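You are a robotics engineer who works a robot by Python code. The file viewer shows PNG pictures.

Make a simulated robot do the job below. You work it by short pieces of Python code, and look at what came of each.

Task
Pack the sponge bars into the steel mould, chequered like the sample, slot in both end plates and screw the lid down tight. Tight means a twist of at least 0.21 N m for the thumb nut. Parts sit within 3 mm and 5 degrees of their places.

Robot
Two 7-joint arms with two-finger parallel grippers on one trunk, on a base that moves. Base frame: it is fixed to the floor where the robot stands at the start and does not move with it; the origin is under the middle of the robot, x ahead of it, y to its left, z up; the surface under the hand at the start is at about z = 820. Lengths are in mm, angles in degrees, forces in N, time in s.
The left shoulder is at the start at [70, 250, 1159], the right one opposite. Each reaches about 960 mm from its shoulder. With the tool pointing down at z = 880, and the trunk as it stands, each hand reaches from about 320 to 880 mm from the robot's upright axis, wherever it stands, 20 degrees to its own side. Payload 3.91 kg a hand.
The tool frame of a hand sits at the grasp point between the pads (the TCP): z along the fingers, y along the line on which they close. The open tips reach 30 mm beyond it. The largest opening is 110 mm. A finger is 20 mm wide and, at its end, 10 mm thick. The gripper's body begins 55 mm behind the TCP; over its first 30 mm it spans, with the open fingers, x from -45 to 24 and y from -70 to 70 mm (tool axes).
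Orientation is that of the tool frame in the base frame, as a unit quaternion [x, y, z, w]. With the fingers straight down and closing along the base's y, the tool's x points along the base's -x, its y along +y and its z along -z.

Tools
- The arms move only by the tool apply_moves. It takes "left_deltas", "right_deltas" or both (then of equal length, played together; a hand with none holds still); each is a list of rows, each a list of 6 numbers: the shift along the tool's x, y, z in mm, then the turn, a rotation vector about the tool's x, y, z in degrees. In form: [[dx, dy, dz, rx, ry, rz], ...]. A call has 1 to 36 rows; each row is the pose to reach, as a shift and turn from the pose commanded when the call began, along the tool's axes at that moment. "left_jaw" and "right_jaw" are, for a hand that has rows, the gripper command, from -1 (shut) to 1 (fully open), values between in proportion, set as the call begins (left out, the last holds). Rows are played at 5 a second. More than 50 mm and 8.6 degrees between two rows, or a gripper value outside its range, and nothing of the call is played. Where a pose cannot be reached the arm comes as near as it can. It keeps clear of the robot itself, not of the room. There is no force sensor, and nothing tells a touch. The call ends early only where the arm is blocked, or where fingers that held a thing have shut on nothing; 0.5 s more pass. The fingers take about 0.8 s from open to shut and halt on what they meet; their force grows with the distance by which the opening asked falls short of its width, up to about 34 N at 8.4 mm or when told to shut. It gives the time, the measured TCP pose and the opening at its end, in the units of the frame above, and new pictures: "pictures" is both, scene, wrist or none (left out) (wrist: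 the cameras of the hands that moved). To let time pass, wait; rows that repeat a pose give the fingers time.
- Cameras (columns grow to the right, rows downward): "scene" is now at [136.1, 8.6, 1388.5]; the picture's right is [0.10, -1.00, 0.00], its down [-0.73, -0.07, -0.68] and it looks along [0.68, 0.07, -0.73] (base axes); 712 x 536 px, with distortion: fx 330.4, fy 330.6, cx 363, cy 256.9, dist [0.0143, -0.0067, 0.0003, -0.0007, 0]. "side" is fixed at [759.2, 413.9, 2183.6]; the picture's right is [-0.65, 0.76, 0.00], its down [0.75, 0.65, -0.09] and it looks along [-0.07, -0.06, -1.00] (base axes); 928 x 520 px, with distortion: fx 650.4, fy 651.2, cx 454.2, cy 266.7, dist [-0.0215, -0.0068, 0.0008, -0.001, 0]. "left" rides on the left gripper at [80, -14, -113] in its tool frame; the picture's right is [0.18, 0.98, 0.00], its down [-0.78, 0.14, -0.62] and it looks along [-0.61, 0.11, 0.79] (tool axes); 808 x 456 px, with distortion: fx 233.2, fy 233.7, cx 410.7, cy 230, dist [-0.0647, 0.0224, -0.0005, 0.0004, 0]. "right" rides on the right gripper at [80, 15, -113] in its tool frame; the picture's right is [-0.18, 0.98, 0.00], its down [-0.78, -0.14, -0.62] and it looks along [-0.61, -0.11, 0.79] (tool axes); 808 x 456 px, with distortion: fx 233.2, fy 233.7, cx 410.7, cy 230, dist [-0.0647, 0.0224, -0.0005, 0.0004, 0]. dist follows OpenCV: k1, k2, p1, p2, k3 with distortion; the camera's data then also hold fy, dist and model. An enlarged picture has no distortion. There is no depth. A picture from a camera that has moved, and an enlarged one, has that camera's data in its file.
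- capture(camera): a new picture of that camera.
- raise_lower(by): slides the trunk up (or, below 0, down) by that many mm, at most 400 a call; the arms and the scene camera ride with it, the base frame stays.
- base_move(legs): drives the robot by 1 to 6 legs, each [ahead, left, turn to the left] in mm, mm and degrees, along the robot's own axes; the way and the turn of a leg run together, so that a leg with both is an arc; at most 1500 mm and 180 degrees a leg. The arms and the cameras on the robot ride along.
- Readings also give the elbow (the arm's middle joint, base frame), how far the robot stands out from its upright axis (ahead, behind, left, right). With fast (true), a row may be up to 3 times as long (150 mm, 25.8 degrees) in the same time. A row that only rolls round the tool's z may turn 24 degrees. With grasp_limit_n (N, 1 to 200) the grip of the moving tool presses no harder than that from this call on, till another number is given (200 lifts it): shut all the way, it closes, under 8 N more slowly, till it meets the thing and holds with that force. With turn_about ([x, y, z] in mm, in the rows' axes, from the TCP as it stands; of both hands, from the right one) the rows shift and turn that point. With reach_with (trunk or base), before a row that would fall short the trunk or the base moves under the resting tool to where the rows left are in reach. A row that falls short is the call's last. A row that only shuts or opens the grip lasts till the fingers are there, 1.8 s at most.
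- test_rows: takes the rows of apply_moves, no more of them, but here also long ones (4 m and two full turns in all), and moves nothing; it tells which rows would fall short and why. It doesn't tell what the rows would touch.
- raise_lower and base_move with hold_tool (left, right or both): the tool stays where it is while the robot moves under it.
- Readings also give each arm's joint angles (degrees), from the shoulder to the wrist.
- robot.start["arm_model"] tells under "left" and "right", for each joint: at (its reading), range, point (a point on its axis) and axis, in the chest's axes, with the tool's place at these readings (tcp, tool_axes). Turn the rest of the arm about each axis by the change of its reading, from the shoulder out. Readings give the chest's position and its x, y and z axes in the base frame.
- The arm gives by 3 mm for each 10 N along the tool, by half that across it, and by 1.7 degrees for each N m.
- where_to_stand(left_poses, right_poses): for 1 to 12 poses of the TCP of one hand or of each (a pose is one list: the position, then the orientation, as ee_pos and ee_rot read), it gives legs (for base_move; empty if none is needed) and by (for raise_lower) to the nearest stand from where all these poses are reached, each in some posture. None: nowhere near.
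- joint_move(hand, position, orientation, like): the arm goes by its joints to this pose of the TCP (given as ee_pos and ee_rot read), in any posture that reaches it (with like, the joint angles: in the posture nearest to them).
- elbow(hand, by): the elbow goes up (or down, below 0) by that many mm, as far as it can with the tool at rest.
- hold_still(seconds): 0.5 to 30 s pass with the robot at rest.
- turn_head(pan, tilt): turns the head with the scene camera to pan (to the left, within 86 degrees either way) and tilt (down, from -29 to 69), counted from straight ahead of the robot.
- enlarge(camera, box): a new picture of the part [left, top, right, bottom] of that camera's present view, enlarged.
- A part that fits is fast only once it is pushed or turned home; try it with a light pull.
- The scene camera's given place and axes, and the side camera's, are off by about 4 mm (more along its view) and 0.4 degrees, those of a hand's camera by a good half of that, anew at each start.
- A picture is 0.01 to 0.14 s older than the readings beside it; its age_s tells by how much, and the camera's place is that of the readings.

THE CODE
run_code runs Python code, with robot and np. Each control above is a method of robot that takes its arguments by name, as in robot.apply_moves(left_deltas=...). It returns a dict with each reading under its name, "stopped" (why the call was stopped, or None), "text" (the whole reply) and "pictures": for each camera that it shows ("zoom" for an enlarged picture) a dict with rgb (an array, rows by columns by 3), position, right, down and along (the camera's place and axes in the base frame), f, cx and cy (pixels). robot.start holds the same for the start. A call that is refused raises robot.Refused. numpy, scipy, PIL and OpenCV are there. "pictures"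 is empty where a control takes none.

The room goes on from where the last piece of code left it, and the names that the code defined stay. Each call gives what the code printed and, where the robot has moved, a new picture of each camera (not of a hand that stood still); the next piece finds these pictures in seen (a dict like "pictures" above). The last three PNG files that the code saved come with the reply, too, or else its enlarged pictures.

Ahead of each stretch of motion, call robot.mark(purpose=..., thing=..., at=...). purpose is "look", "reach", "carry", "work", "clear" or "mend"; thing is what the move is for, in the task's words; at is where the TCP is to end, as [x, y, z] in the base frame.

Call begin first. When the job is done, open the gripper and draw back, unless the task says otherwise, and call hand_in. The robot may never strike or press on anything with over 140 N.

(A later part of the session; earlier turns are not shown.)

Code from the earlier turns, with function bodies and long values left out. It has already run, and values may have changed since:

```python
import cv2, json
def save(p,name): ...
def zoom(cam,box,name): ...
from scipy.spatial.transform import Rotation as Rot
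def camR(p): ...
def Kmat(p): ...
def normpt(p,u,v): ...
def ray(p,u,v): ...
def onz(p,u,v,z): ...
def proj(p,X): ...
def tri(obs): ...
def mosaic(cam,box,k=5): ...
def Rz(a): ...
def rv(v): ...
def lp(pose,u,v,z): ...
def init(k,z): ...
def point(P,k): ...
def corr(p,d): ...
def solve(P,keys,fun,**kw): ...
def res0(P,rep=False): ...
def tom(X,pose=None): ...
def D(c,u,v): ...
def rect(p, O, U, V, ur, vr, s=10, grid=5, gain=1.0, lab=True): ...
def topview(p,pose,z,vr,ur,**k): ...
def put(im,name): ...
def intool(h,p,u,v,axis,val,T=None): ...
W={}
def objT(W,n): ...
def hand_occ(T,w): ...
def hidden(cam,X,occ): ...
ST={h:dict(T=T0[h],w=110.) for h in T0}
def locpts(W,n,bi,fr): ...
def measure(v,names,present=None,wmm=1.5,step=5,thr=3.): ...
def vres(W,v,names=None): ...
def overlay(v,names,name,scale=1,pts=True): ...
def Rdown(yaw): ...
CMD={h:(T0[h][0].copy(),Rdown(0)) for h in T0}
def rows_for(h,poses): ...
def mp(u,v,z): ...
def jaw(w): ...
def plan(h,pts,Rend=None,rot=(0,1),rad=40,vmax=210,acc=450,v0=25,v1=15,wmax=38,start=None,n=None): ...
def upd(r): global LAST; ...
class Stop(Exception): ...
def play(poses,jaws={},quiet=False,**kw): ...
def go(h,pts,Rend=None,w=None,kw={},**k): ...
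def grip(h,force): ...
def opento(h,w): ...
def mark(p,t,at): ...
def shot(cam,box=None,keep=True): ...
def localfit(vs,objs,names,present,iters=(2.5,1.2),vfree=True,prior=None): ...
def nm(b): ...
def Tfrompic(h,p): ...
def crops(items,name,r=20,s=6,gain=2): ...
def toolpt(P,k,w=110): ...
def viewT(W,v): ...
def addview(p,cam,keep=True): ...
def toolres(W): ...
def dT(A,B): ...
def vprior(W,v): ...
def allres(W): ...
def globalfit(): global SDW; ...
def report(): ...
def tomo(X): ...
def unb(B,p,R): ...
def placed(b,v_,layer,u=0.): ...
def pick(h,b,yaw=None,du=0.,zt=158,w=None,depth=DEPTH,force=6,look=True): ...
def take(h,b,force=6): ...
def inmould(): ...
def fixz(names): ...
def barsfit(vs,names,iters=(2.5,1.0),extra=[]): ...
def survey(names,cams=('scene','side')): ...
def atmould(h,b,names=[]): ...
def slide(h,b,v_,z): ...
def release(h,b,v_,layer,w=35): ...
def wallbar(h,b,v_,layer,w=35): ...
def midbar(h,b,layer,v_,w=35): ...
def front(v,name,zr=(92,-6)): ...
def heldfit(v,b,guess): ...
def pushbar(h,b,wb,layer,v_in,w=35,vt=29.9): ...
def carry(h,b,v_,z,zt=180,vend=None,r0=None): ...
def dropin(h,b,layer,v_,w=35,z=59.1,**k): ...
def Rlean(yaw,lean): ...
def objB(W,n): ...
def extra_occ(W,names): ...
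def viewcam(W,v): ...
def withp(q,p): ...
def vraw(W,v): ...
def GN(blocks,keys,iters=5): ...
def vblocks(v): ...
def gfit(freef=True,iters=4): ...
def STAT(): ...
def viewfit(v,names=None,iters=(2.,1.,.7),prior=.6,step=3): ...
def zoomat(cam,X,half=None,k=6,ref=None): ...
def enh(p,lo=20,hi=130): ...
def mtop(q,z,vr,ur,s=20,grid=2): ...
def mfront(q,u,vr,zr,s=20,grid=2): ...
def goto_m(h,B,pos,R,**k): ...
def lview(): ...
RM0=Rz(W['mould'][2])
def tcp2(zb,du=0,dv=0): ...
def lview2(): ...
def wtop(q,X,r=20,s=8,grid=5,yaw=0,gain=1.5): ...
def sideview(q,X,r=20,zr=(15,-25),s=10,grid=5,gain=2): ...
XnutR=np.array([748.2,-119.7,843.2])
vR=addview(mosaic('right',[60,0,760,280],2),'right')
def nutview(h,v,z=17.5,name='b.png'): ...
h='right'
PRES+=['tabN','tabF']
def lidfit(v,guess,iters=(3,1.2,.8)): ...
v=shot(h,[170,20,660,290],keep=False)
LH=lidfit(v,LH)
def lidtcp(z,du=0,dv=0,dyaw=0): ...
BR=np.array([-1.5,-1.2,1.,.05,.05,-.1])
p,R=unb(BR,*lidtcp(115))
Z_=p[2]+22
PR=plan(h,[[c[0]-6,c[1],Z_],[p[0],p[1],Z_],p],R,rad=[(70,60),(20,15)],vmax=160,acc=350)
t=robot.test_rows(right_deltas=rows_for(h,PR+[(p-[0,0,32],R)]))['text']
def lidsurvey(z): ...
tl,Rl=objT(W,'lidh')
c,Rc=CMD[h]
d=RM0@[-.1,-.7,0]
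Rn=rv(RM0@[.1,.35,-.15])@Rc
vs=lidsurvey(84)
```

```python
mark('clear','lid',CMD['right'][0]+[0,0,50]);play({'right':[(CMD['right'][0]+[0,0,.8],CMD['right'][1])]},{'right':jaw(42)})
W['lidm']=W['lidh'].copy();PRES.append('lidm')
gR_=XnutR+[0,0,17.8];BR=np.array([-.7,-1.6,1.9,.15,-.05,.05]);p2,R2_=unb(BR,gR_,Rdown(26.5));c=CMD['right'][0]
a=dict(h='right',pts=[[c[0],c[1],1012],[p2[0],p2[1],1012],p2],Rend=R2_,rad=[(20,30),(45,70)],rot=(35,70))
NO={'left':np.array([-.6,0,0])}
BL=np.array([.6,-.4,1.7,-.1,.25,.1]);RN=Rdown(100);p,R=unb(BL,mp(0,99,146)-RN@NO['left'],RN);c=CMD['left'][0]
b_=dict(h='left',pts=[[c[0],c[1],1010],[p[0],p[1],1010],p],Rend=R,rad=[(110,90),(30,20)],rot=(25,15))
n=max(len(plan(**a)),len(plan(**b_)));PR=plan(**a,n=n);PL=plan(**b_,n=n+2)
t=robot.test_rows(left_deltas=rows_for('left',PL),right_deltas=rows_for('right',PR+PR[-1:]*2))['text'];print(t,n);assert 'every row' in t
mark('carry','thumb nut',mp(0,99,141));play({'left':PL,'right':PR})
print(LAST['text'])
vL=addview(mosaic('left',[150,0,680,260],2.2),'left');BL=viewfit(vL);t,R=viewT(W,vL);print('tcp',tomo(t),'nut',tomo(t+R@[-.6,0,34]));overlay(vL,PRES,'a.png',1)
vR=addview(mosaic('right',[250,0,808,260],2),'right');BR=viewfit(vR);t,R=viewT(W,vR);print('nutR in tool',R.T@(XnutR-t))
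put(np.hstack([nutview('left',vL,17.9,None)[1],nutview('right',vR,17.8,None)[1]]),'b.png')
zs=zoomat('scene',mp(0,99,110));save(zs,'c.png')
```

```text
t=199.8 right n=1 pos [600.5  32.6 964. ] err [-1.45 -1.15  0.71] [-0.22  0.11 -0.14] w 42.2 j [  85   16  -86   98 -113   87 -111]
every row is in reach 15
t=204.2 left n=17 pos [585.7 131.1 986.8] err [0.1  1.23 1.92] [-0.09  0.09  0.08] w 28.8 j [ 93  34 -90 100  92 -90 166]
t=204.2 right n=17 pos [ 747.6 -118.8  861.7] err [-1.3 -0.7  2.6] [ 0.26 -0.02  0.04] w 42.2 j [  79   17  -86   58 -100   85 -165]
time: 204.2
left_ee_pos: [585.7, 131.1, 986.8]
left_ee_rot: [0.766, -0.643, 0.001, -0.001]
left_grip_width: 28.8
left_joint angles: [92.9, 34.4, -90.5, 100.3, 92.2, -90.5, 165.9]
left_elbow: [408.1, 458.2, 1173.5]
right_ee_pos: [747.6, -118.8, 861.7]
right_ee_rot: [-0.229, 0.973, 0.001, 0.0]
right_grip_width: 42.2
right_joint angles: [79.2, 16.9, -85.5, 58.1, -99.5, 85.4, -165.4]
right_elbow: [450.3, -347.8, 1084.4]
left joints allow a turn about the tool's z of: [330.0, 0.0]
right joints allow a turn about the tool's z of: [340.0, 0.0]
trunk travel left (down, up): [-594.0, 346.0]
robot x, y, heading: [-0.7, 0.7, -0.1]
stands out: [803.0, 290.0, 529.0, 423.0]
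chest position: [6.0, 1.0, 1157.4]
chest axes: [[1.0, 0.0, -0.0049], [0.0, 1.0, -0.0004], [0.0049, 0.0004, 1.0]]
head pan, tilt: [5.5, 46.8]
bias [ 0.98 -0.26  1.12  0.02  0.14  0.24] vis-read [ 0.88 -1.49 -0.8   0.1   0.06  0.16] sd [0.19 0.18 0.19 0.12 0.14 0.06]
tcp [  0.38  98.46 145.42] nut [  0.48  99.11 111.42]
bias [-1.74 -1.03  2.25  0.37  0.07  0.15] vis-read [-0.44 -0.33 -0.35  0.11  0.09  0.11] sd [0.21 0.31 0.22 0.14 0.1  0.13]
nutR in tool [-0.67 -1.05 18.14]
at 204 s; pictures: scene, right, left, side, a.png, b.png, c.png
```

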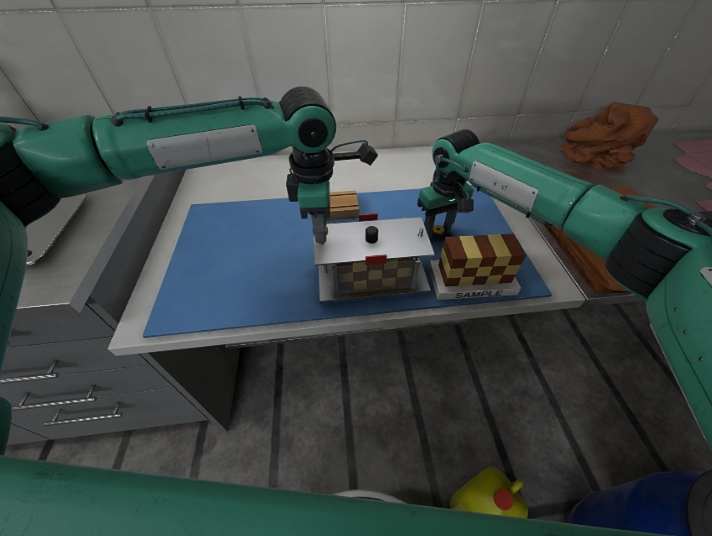

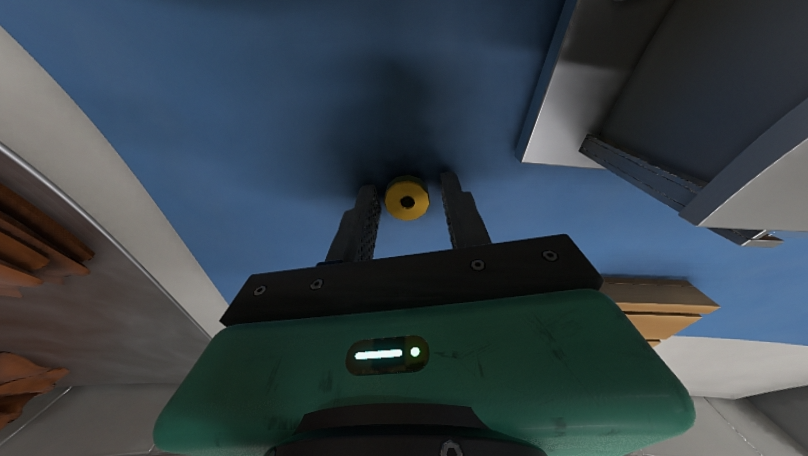

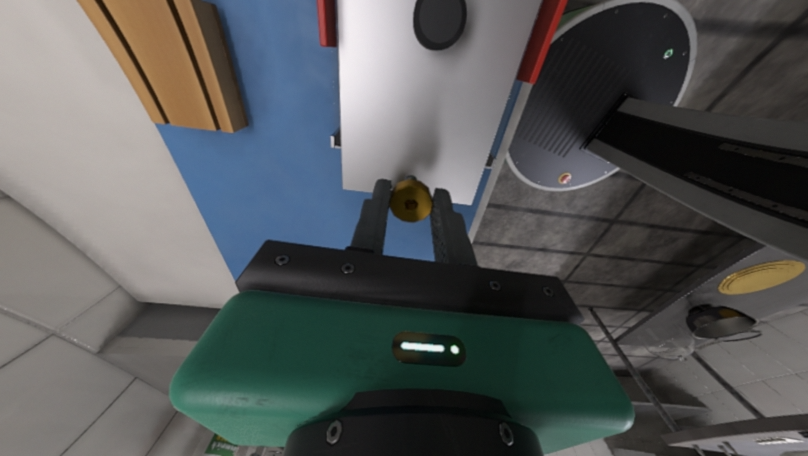

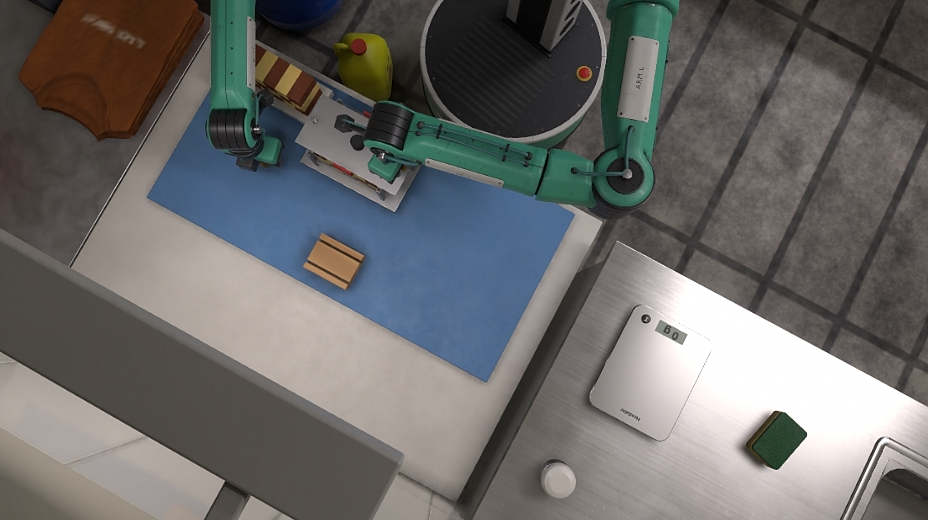

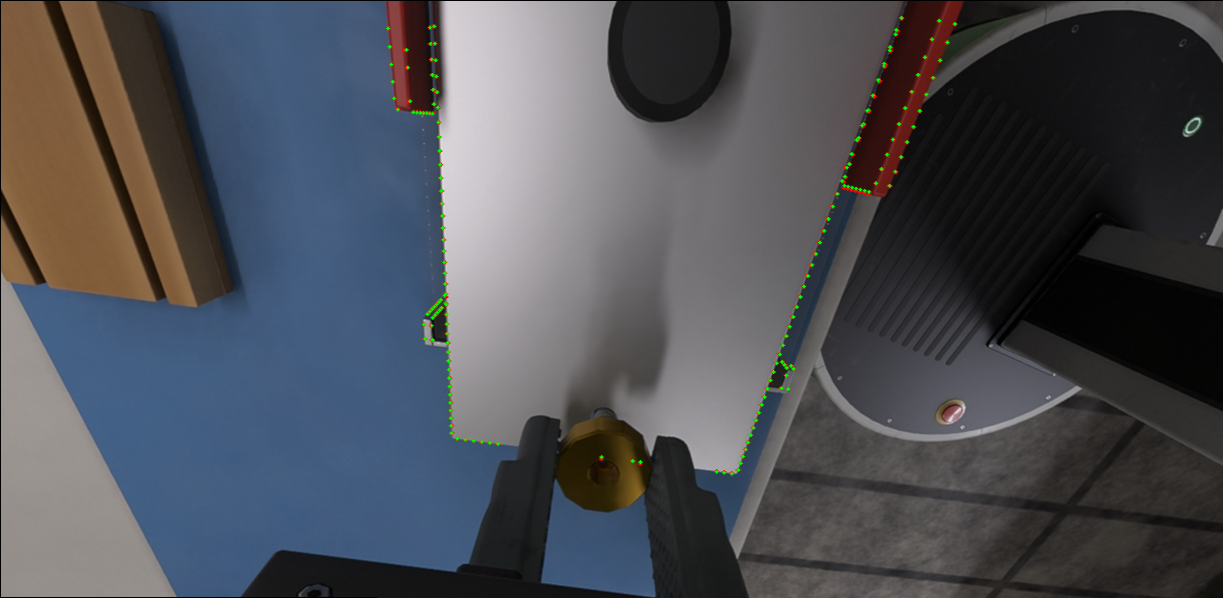

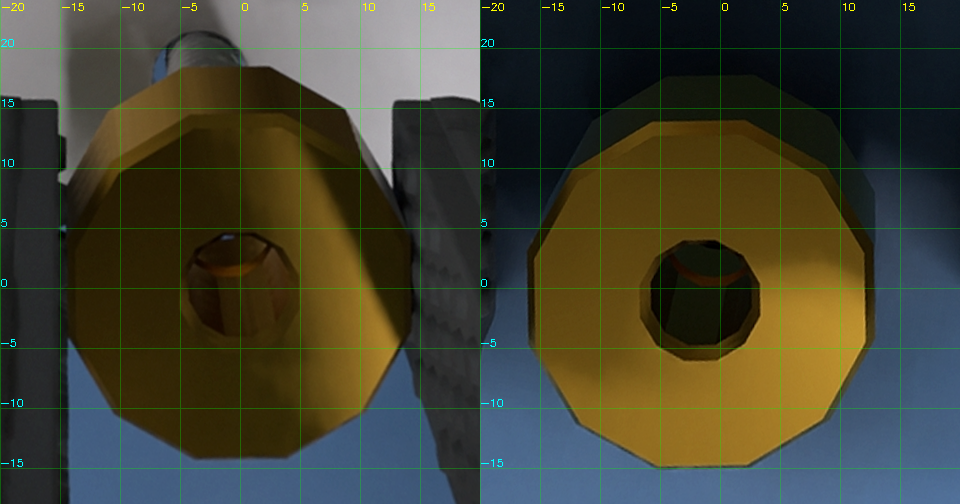

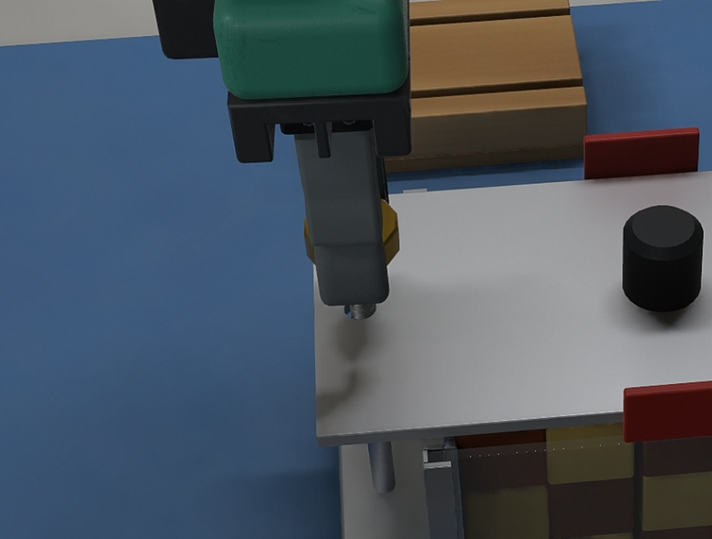

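```python
h='left';NO['left']=np.array([-.3,0,0])
def nutpose(h,B,s,ztcp,yaw):
    R=Rdown(yaw);return unb(B,mp(0,s*99,ztcp)-R@NO[h],R)
PL=[nutpose(h,BL,1,z,100) for z in(143.5,141.5,139,136.5)]
cr=(CMD['right'][0]+CMD['right'][1]@[-.9,-1.4,0],CMD['right'][1])
play({'left':PL,'right':[cr]},{'right':-1.},grasp_limit_n=32)
def nstate(h,s,pic=True):
    v=addview(mosaic(h,[150,0,680,260],2.2),h,False);B=viewfit(v);t,R=viewT(W,v)
    print(h,'tcp',tomo(t),'read z',round(tomo(ST[h]['T'][0])[2],1),'yaw',round(np.degrees(np.arctan2(-R[1,0],-R[0,0])),2))
    return v,B
v,B=nstate('left',1)
put(np.hstack([nutview('left',v,17.9,None)[1],nutview('right',vR,17.8,None)[1]]),'b.png')
```

```text
t=205.5 left n=4 pos [585.2 129.  978.3] err [ 0.03 -1.03  2.34] [ 0.03 -0.02  0.22] w 28.8 j [ 92  34 -91 100  92 -90 166]
t=205.5 right n=4 pos [ 749.6 -120.6  861.3] err [-0.73 -1.65  2.2 ] [0.12 0.06 0.15] w 28.0 j [  79   17  -86   57 -100   86 -166]
bias [ 0.94 -1.39  1.9   0.15  0.    0.39] vis-read [ 0.91 -0.37 -0.44  0.12  0.02  0.17] sd [0.17 0.17 0.19 0.12 0.14 0.06]
left tcp [ -0.29  97.6  137.28] read z 137.7 yaw 100.14
at 205 s; pictures: scene, right, left, side, b.png
```

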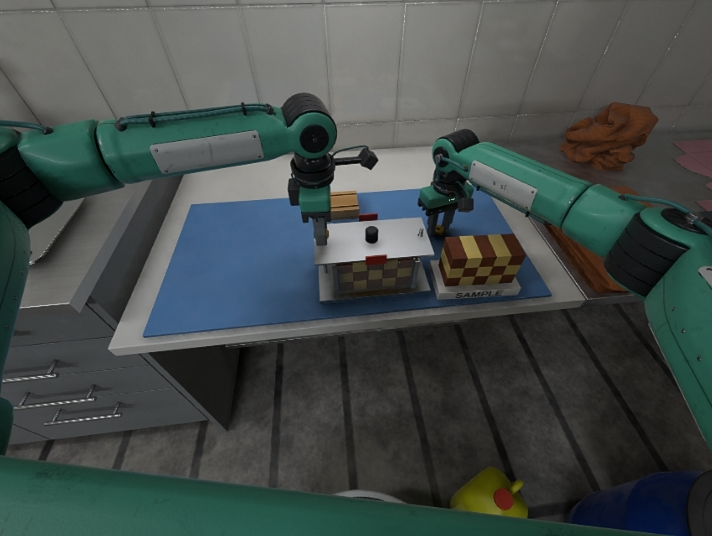

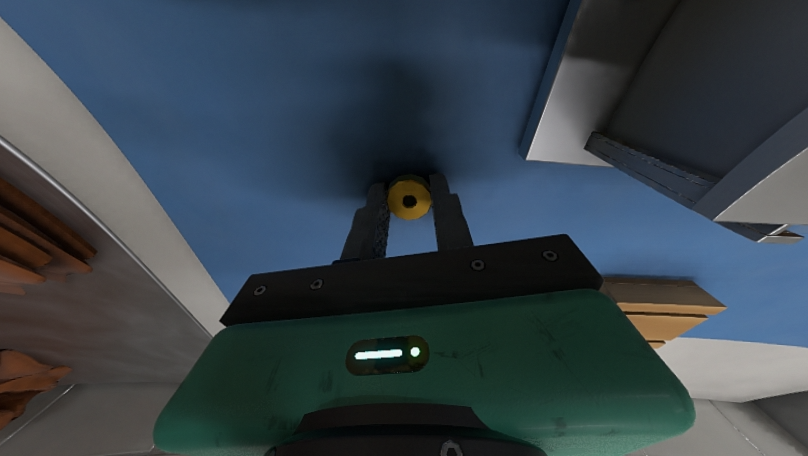

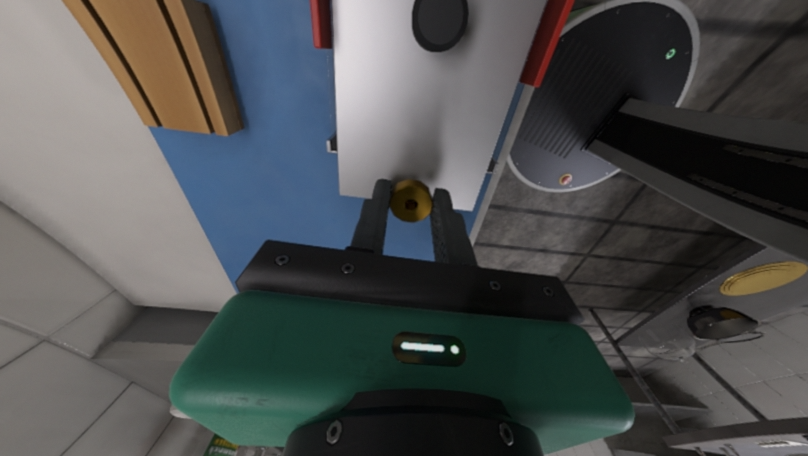

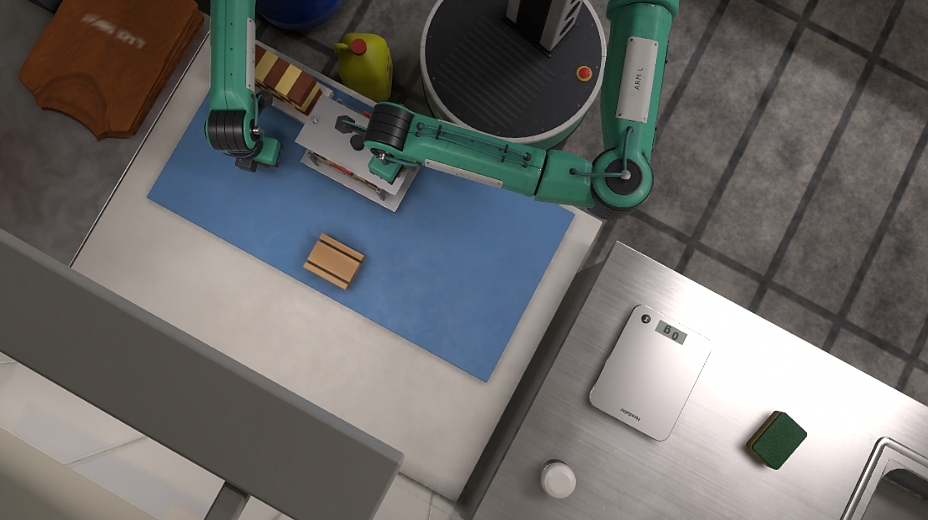

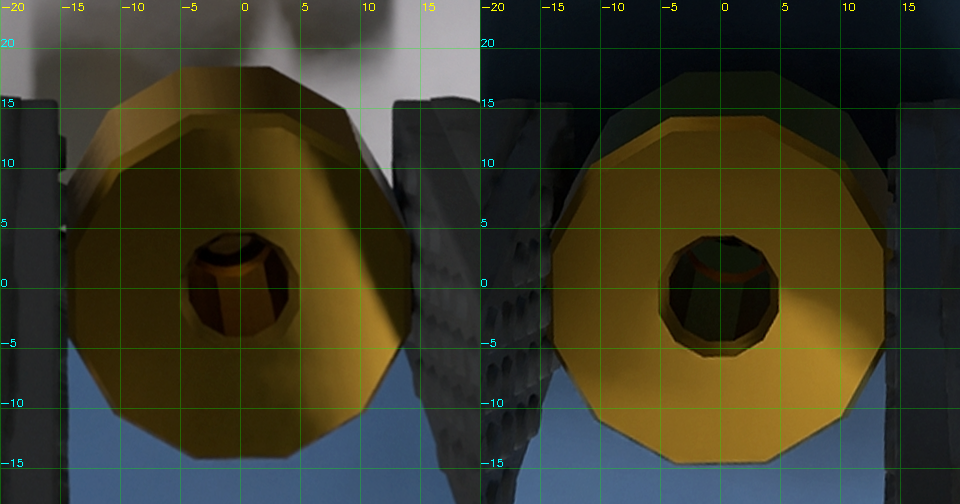

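```python
BL=np.array([.95,-1.1,1.8,.05,.08,.3])
play({'left':[nutpose(h,BL,1,z,100) for z in(136.3,134.8,133.2,131.5)]})
v,B=nstate('left',1)
put(nutview('left',v,17.9,None)[1],'b.png')
```

```text
t=206.8 left n=4 pos [585.4 130.5 971.5] err [ 0.2  -0.37  1.22] [-0.01 -0.17  0.28] w 28.8 j [ 92  34 -91 101  91 -90 166]
bias [ 0.44 -1.27  2.05  0.09 -0.11  0.47] vis-read [ 0.23 -0.91  0.83  0.1   0.06  0.2 ] sd [0.16 0.15 0.18 0.12 0.14 0.06]
left tcp [ -0.55  98.64 131.75] read z 130.9 yaw 100.17
at 207 s; pictures: scene, left, side, b.png
```

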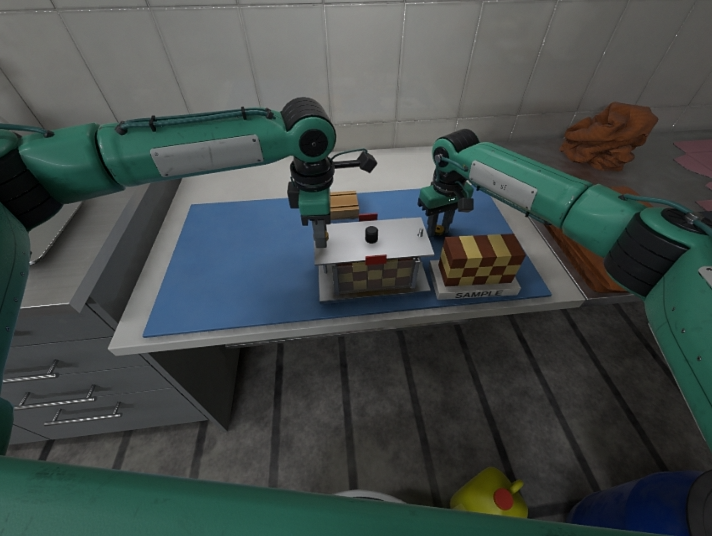

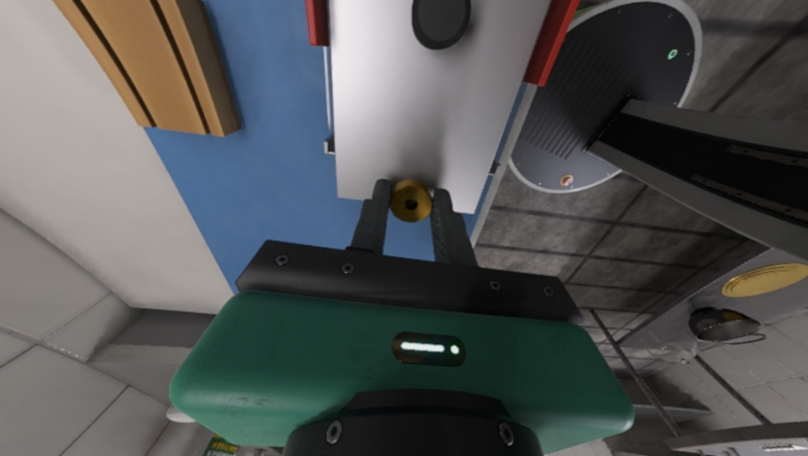

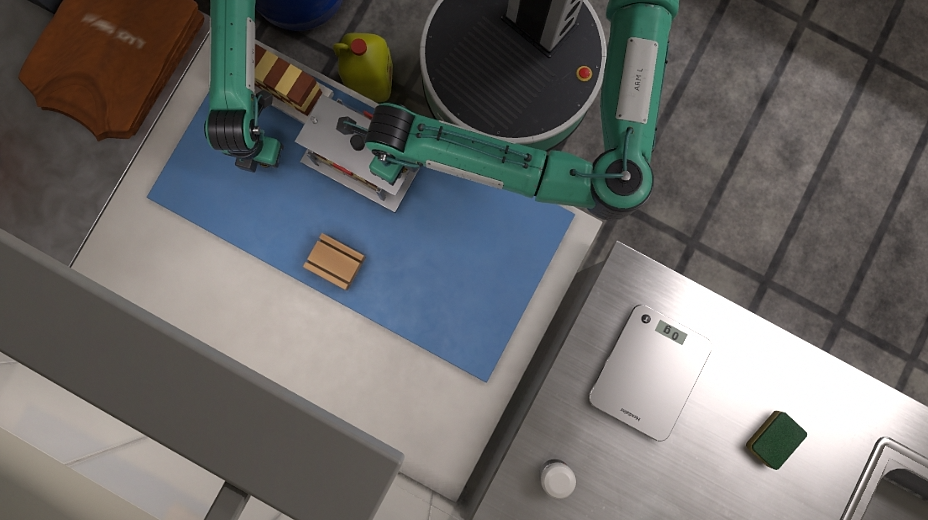

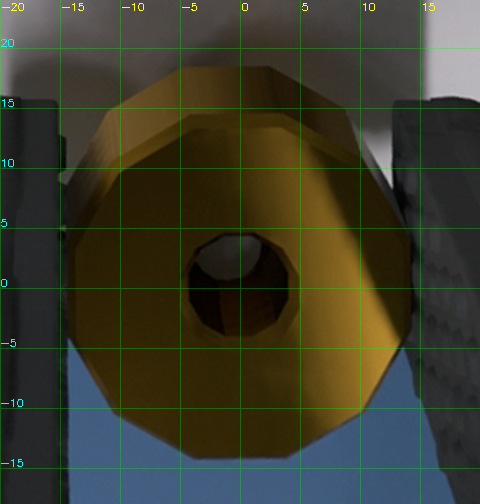

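```python
BL=np.array([.7,-1.2,1.9,.05,0,.3])
play({'left':[nutpose(h,BL,1,z,100) for z in(130,128.3,126.6,125)]})
v,B=nstate('left',1)
put(nutview('left',v,17.9,None)[1],'b.png')
```

```text
t=207.7 left n=4 pos [586.7 129.9 971.1] err [ 1.25 -1.07  7.42] [-0.21  0.22  0.28] w 28.8 j [ 91  34 -91 100  91 -89 166]
bias [ 0.91 -1.49  6.43 -0.07  0.22  0.4 ] vis-read [-0.35 -0.43 -0.99  0.14 -0.01  0.12] sd [0.15 0.15 0.17 0.12 0.14 0.06]
left tcp [  0.13  98.37 129.53] read z 130.5 yaw 100.1
at 208 s; pictures: scene, side, b.png
```

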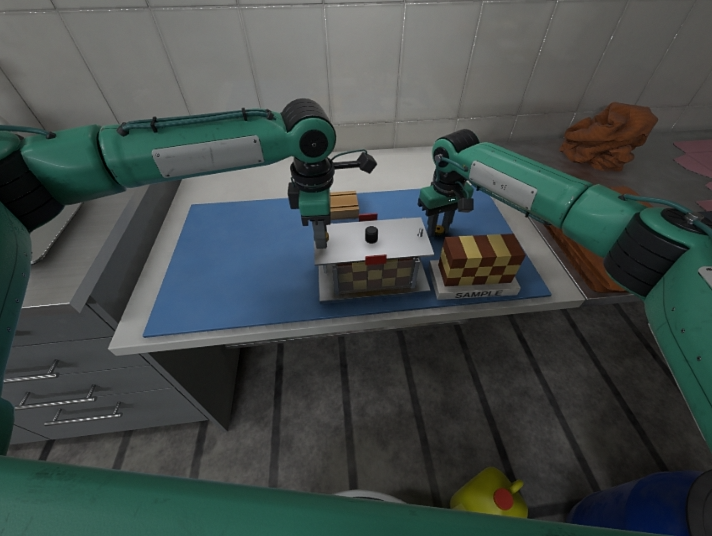

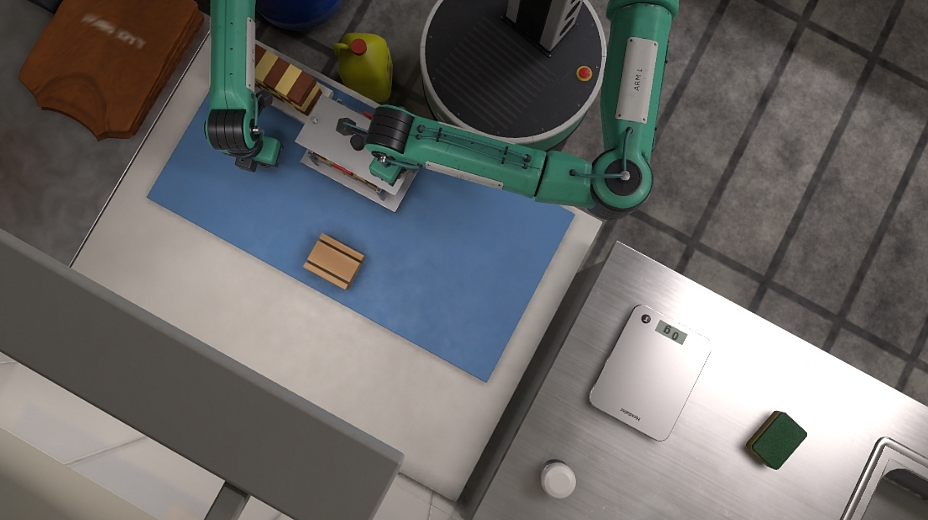

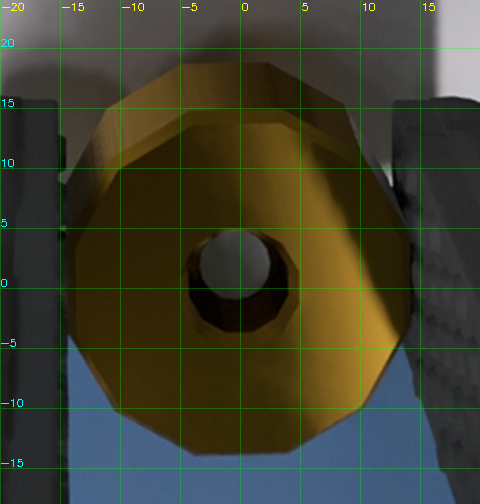

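```python
YAW={'left':100.};ZC={'left':125.};BN={'left':np.array([.8,-1.2,1.9,.05,0,.3])};SIDE={'left':1,'right':-1}
def spin(h,ang,z=None,step=21,w=None,force=None,ramp=True):
    z=ZC[h] if z is None else z
    n=max(1,int(np.ceil(abs(ang)/step)))+(1 if ramp and abs(ang)>30 else 0)
    wt=np.ones(n)
    if ramp and n>2: wt[0]=wt[-1]=.5
    fr=np.cumsum(wt)/wt.sum()
    ps=[nutpose(h,BN[h],SIDE[h],ZC[h]+(z-ZC[h])*f,YAW[h]-ang*f) for f in fr]
    t,R=CMD[h];rows=[list(map(float,np.r_[R.T@(p-t),0,0,ang*f])) for (p,_),f in zip(ps,fr)]
    a={h+'_deltas':rows}
    if w is not None: a[h+'_jaw']=jaw(w)
    if force: a['grasp_limit_n']=force
    r=robot.apply_moves(**a);upd(r);CMD[h]=(ps[-1][0],R@rv([0,0,ang]));YAW[h]-=ang;ZC[h]=z
    print(f"t={r['time']} {h} n={n} yaw={YAW[h]:.0f} err",dT(ST[h]['T'],CMD[h]),'w',ST[h]['w'],'j',np.round(r[h+'_joint angles']).astype(int))
    if r['stopped']: print(r['text']);raise Stop(r['stopped'])
mark('work','thumb nut',mp(0,99,124))
spin('left',180,125.5,force=18)
v,B=nstate('left',1)
put(nutview('left',v,17.9,None)[1],'b.png');save(zoomat('scene',mp(0,30,95)),'c.png')
```

```text
t=210.1 left n=10 yaw=-80 err [ 1.06 -1.56  5.62 -0.2   0.06  0.28] w 29.0 j [ 90  35 -90 100  90 -90 -14]
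bias [ 1.08 -1.39  5.04 -0.17 -0.07  0.43] vis-read [ 0.02  0.17 -0.58  0.03 -0.13  0.16] sd [0.15 0.14 0.21 0.07 0.08 0.08]
left tcp [  0.24  99.06 128.64] read z 129.2 yaw -79.87
at 210 s; pictures: scene, left, side, b.png, c.png
```

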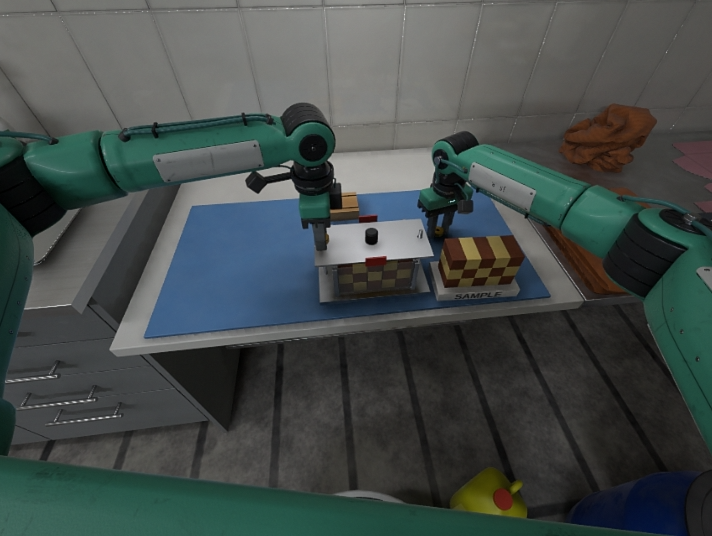

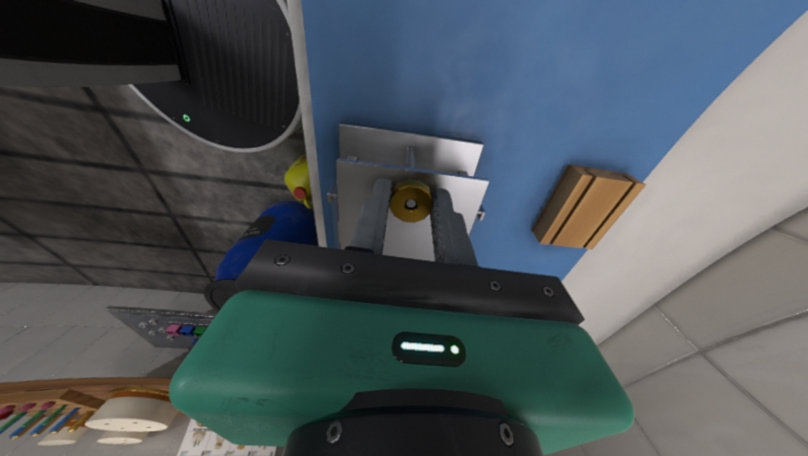

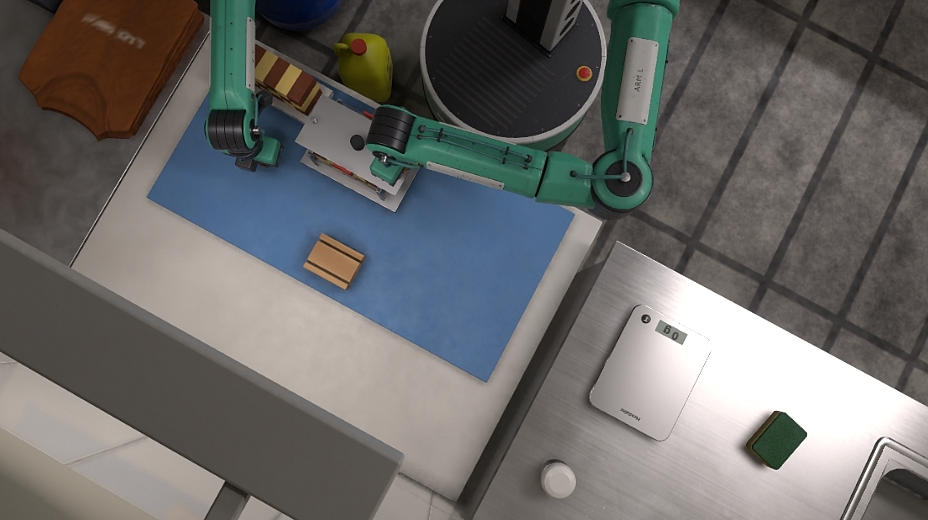

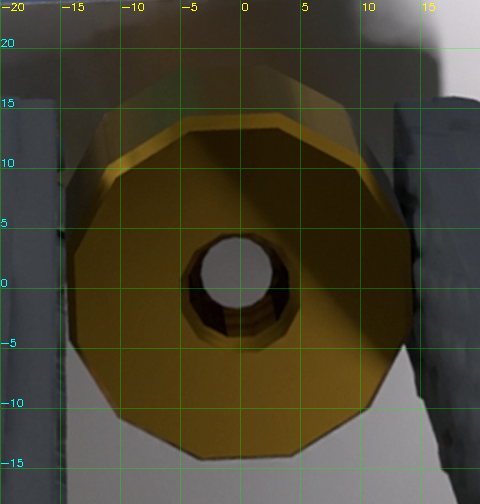

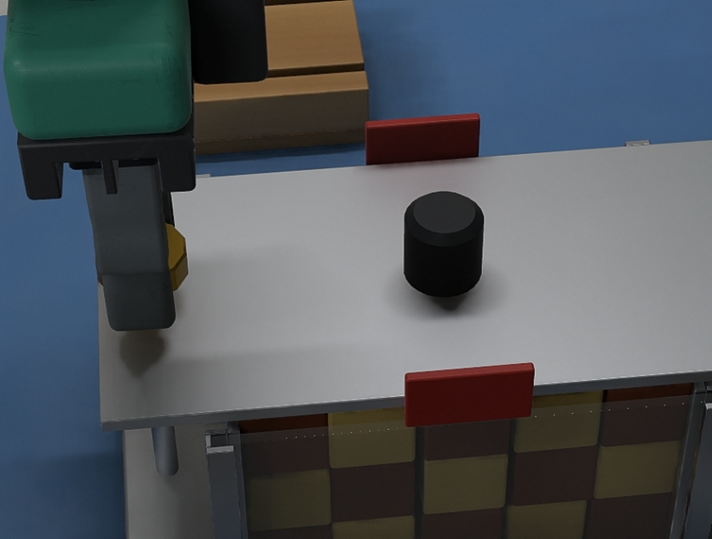

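```python
def nutmeas(h,v,z=17.9):
    p=robot.enlarge(camera=h,box=[340,160,475,236])['pictures']['zoom'];q=withp(viewcam(W,v),p);t,R=viewT(W,v)
    im=rect(q,t+R@[0,0,z],R[:,1],R[:,0],(-20,20),(20,-20),s=12,grid=0,gain=1.2)
    g=cv2.GaussianBlur(np.sqrt(im.astype(np.float32)),(0,0),2.);gx=cv2.Scharr(g,cv2.CV_32F,1,0);gy=cv2.Scharr(g,cv2.CV_32F,0,1)
    yy,xx=np.mgrid[:480,:480];rr=np.hypot(xx-240,yy-240)/12;m=(rr>12.5)&(rr<16.5)&(np.abs(xx-240)<11.5*12)
    mag=np.hypot(gx,gy)[m];an=np.arctan2(-gy,gx)[m];ang=np.degrees(np.angle((mag**2*np.exp(12j*an)).sum()))/12
    out=rect(q,t+R@[0,0,z],R[:,1],R[:,0],(-18,18),(20,-18),s=16,grid=2,gain=1.5)
    print('nut angle in grip (ccw +)',round(ang,2));return ang,out
NI=[]
def ncheck(h):
    v,B=nstate(h,SIDE[h]);a,im=nutmeas(h,v);NI.append(im);put(np.hstack(NI[-2:]),'b.png');return v,B,a
ncheck('left')
spin('left',150,126.)
v,B,a=ncheck('left');save(zoomat('scene',mp(0,30,95)),'c.png')
```

```text
bias [ 1.09 -1.39  5.05 -0.17 -0.07  0.43] vis-read [ 0.03  0.16 -0.58  0.03 -0.13  0.15] sd [0.15 0.14 0.21 0.07 0.08 0.08]
left tcp [  0.25  99.05 128.65] read z 129.2 yaw -79.87
nut angle in grip (ccw +) 2.39
t=212.3 left n=9 yaw=-230 err [-0.29 -0.43  3.62  0.   -0.1   0.25] w 29.0 j [  90   34  -90  100   90  -90 -164]
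bias [ 0.77 -1.59  3.87 -0.08 -0.19  0.46] vis-read [ 1.06 -1.16  0.25 -0.09 -0.08  0.21] sd [0.12 0.19 0.18 0.11 0.07 0.07]
left tcp [  0.03  98.36 127.97] read z 127.7 yaw 130.15
nut angle in grip (ccw +) 2.99
at 212 s; pictures: scene, left, side, b.png, c.png
```

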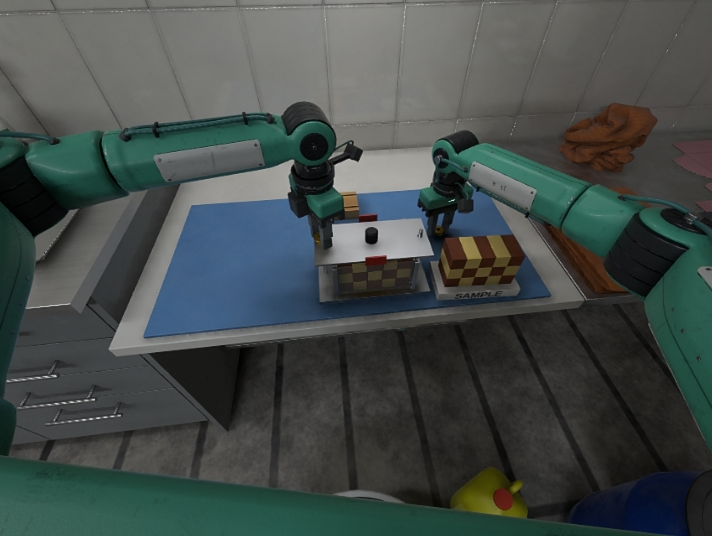

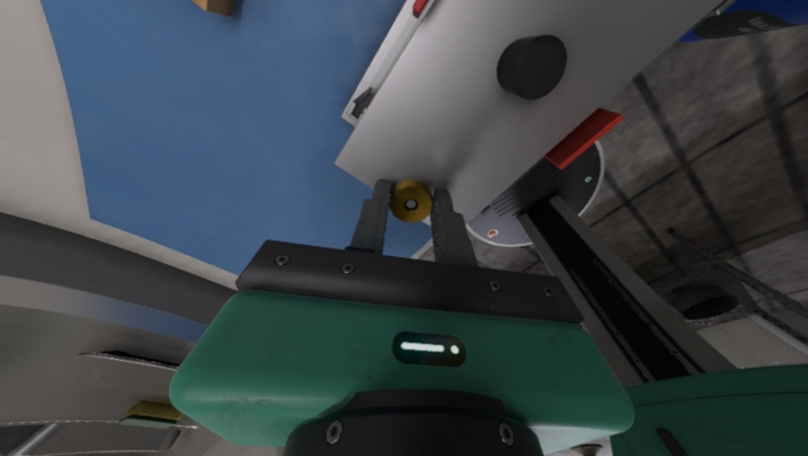

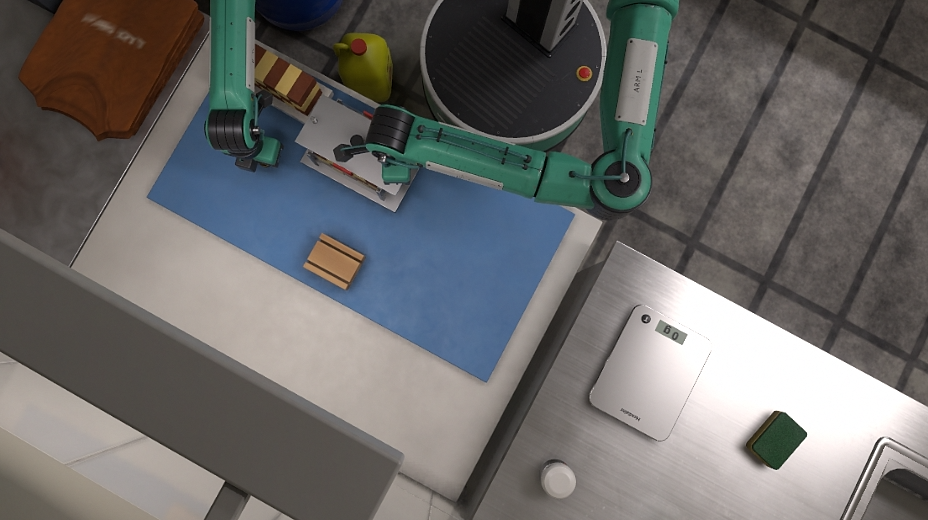

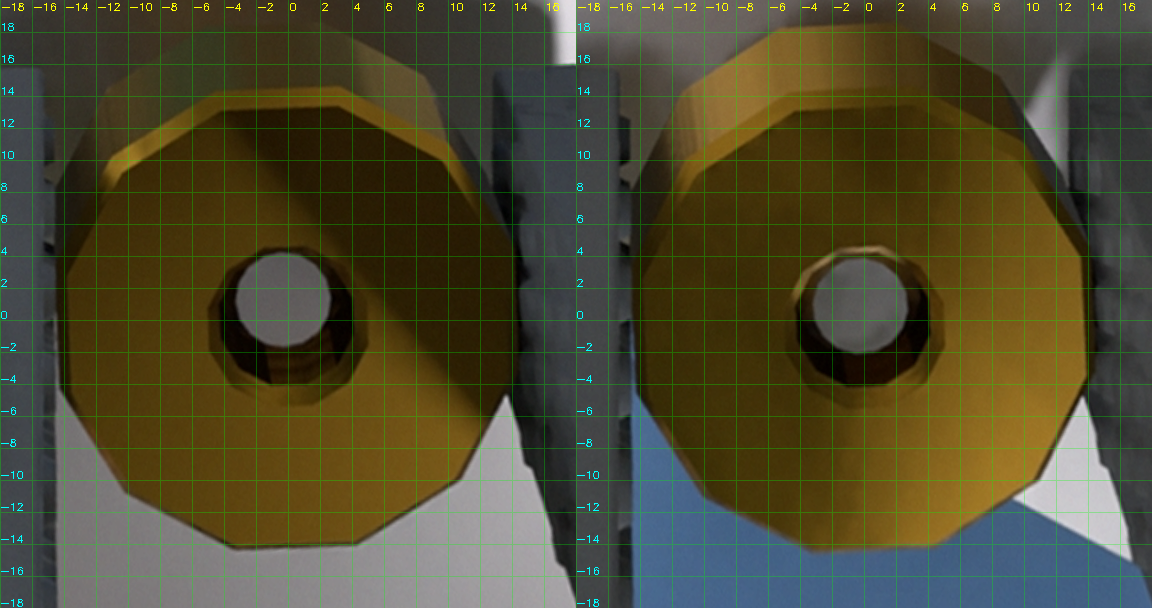

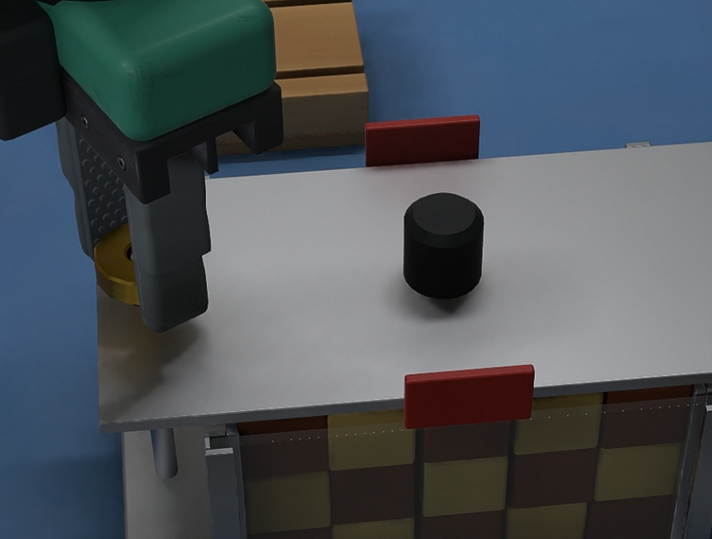

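```python
def regrip(h,z,back=330,force=18):
    ZC[h]=z;p,_=nutpose(h,BN[h],SIDE[h],z,YAW[h]);play({h:[(p,CMD[h][1])]},{h:jaw(38)},quiet=True)
    spin(h,-back,z,step=23.6)
    play({h:[CMD[h]]},{h:-1.},grasp_limit_n=force,quiet=True)
regrip('left',127.6)
v,B,a=ncheck('left')
spin('left',330,126.0,step=23.6)
v,B,a=ncheck('left');save(zoomat('scene',mp(0,30,95)),'c.png')
```

```text
t=216.4 left n=15 yaw=100 err [ 1.15 -0.47  0.92 -0.23  0.38  0.37] w 38.0 j [ 91  34 -91 100  91 -89 166]
bias [ 0.83 -0.16  1.73 -0.17  0.19  0.47] vis-read [-0.43  0.1   0.7   0.12  0.06  0.19] sd [0.15 0.14 0.18 0.12 0.14 0.06]
left tcp [  0.23  99.71 127.43] read z 126.7 yaw 100.17
nut angle in grip (ccw +) 2.97
t=220.6 left n=15 yaw=-230 err [ 1.61 -1.83  3.12 -0.16  0.1  -0.11] w 27.5 j [  90   34  -90  100   90  -90 -164]
bias [ 1.3  -2.55  2.51 -0.2  -0.04  0.2 ] vis-read [-0.31 -0.72 -0.62 -0.04 -0.14  0.32] sd [0.12 0.16 0.17 0.11 0.07 0.06]
left tcp [  0.34  97.3  126.61] read z 127.2 yaw 129.9
nut angle in grip (ccw +) -5.83
at 223 s; pictures: scene, side, b.png, c.png
```

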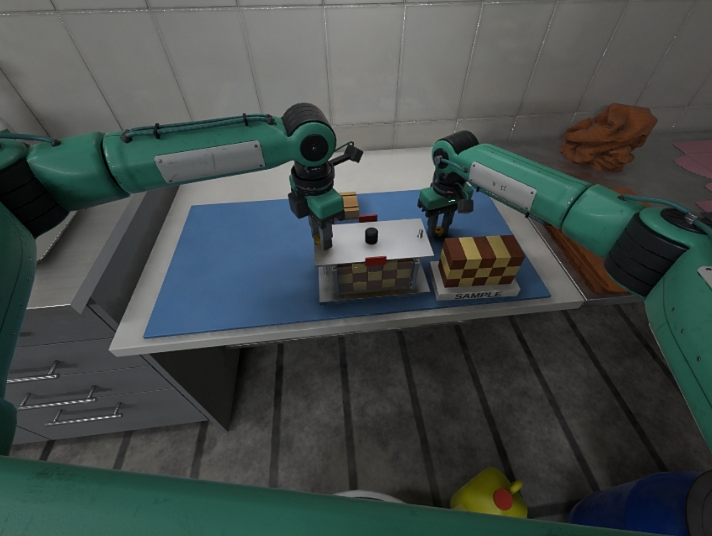

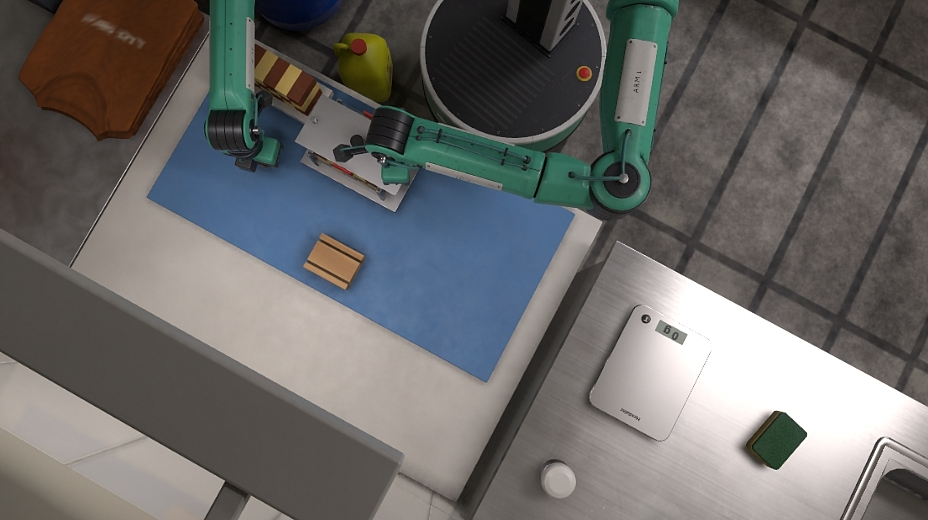

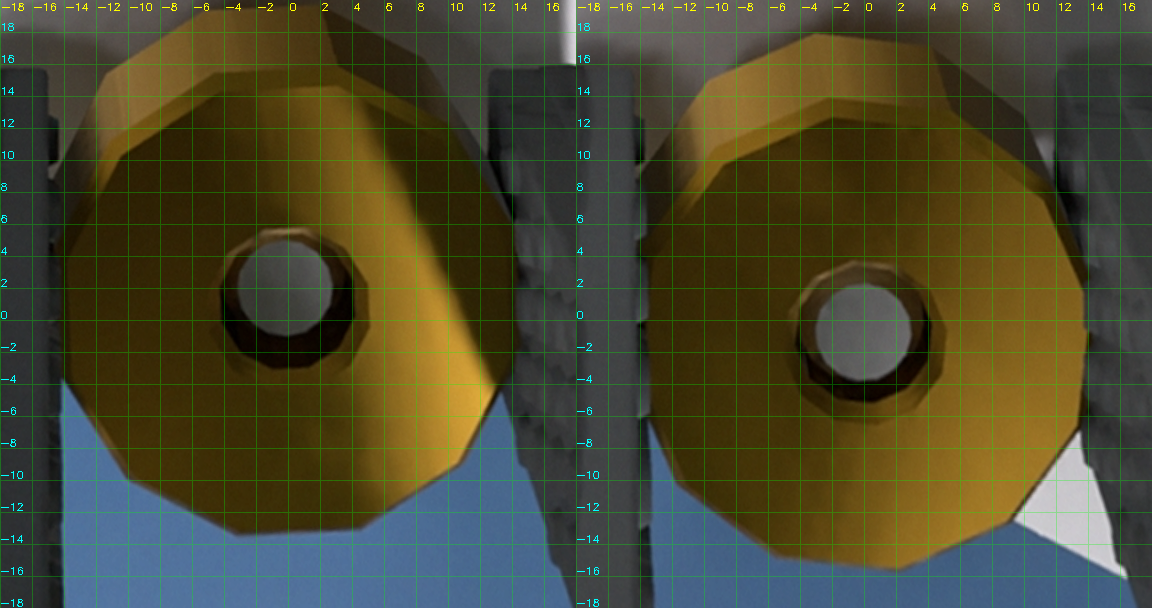

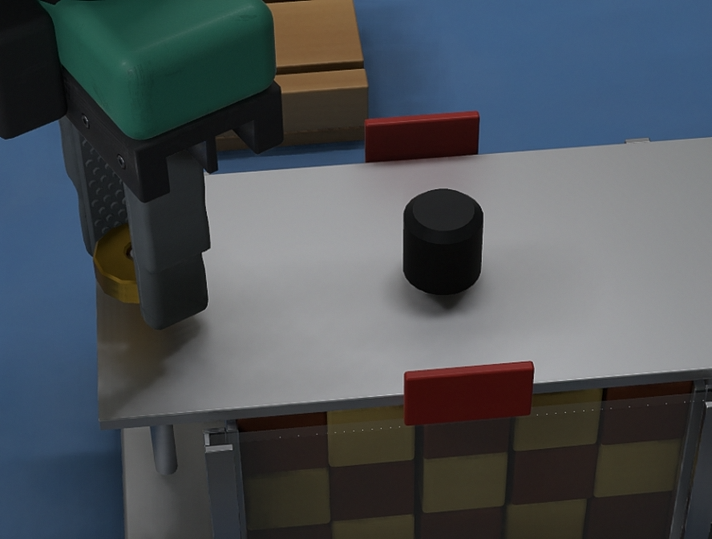

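```python
def standcheck(names=('lidm',),free=True):
    vs=[addview(zoomat('scene',mp(0,0,70),k=5),'scene',False),addview(zoomat('side',mp(0,0,60),k=4.2),'side',False)]
    m0=W['mould'].copy()
    for wmm in(1.5,.7):
        measure(vs[1],['mould'],PRES,wmm=wmm,step=3);GN(vblocks(vs[1]),['mould'],3)
    print('mould moved by',W['mould']-m0);W['mould']=m0
    viewfit(vs[0],['mould'])
    for wmm in(1.5,.7):
        for v in vs: measure(v,list(names)+['mould'],PRES,wmm=wmm,step=3)
        sd,_=GN([b for v in vs for b in vblocks(v)],list(names)+['v%d'%v['id'] for v in vs],4)
    for n in names: print(n,tomo(W[n][:3]),W[n][3:]-[0,0,W['mould'][2]],sd[n])
    return vs
vs=standcheck()
v,B,a=ncheck('left')
zs=zoomat('scene',mp(0,90,95));qs=withp(viewcam(W,vs[0]),zs)
put(sideview(qs,mp(0,99,0),r=30,zr=(130,65),s=10,grid=5,gain=2),'a.png')
```

```text
mould moved by [-0.18  0.09 -0.1 ]
lidm [-0.05  0.76 84.96] [ 0.06 -0.01 -0.22] [0.18 0.12 0.23 0.13 0.11 0.09]
bias [ 1.15 -2.    2.58 -0.23 -0.    0.07] vis-read [-0.46 -0.17 -0.54 -0.08 -0.1   0.19] sd [0.11 0.19 0.19 0.11 0.07 0.07]
left tcp [  0.31  97.88 126.68] read z 127.2 yaw 129.77
nut angle in grip (ccw +) -6.05
at 230 s; pictures: b.png, a.png
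```

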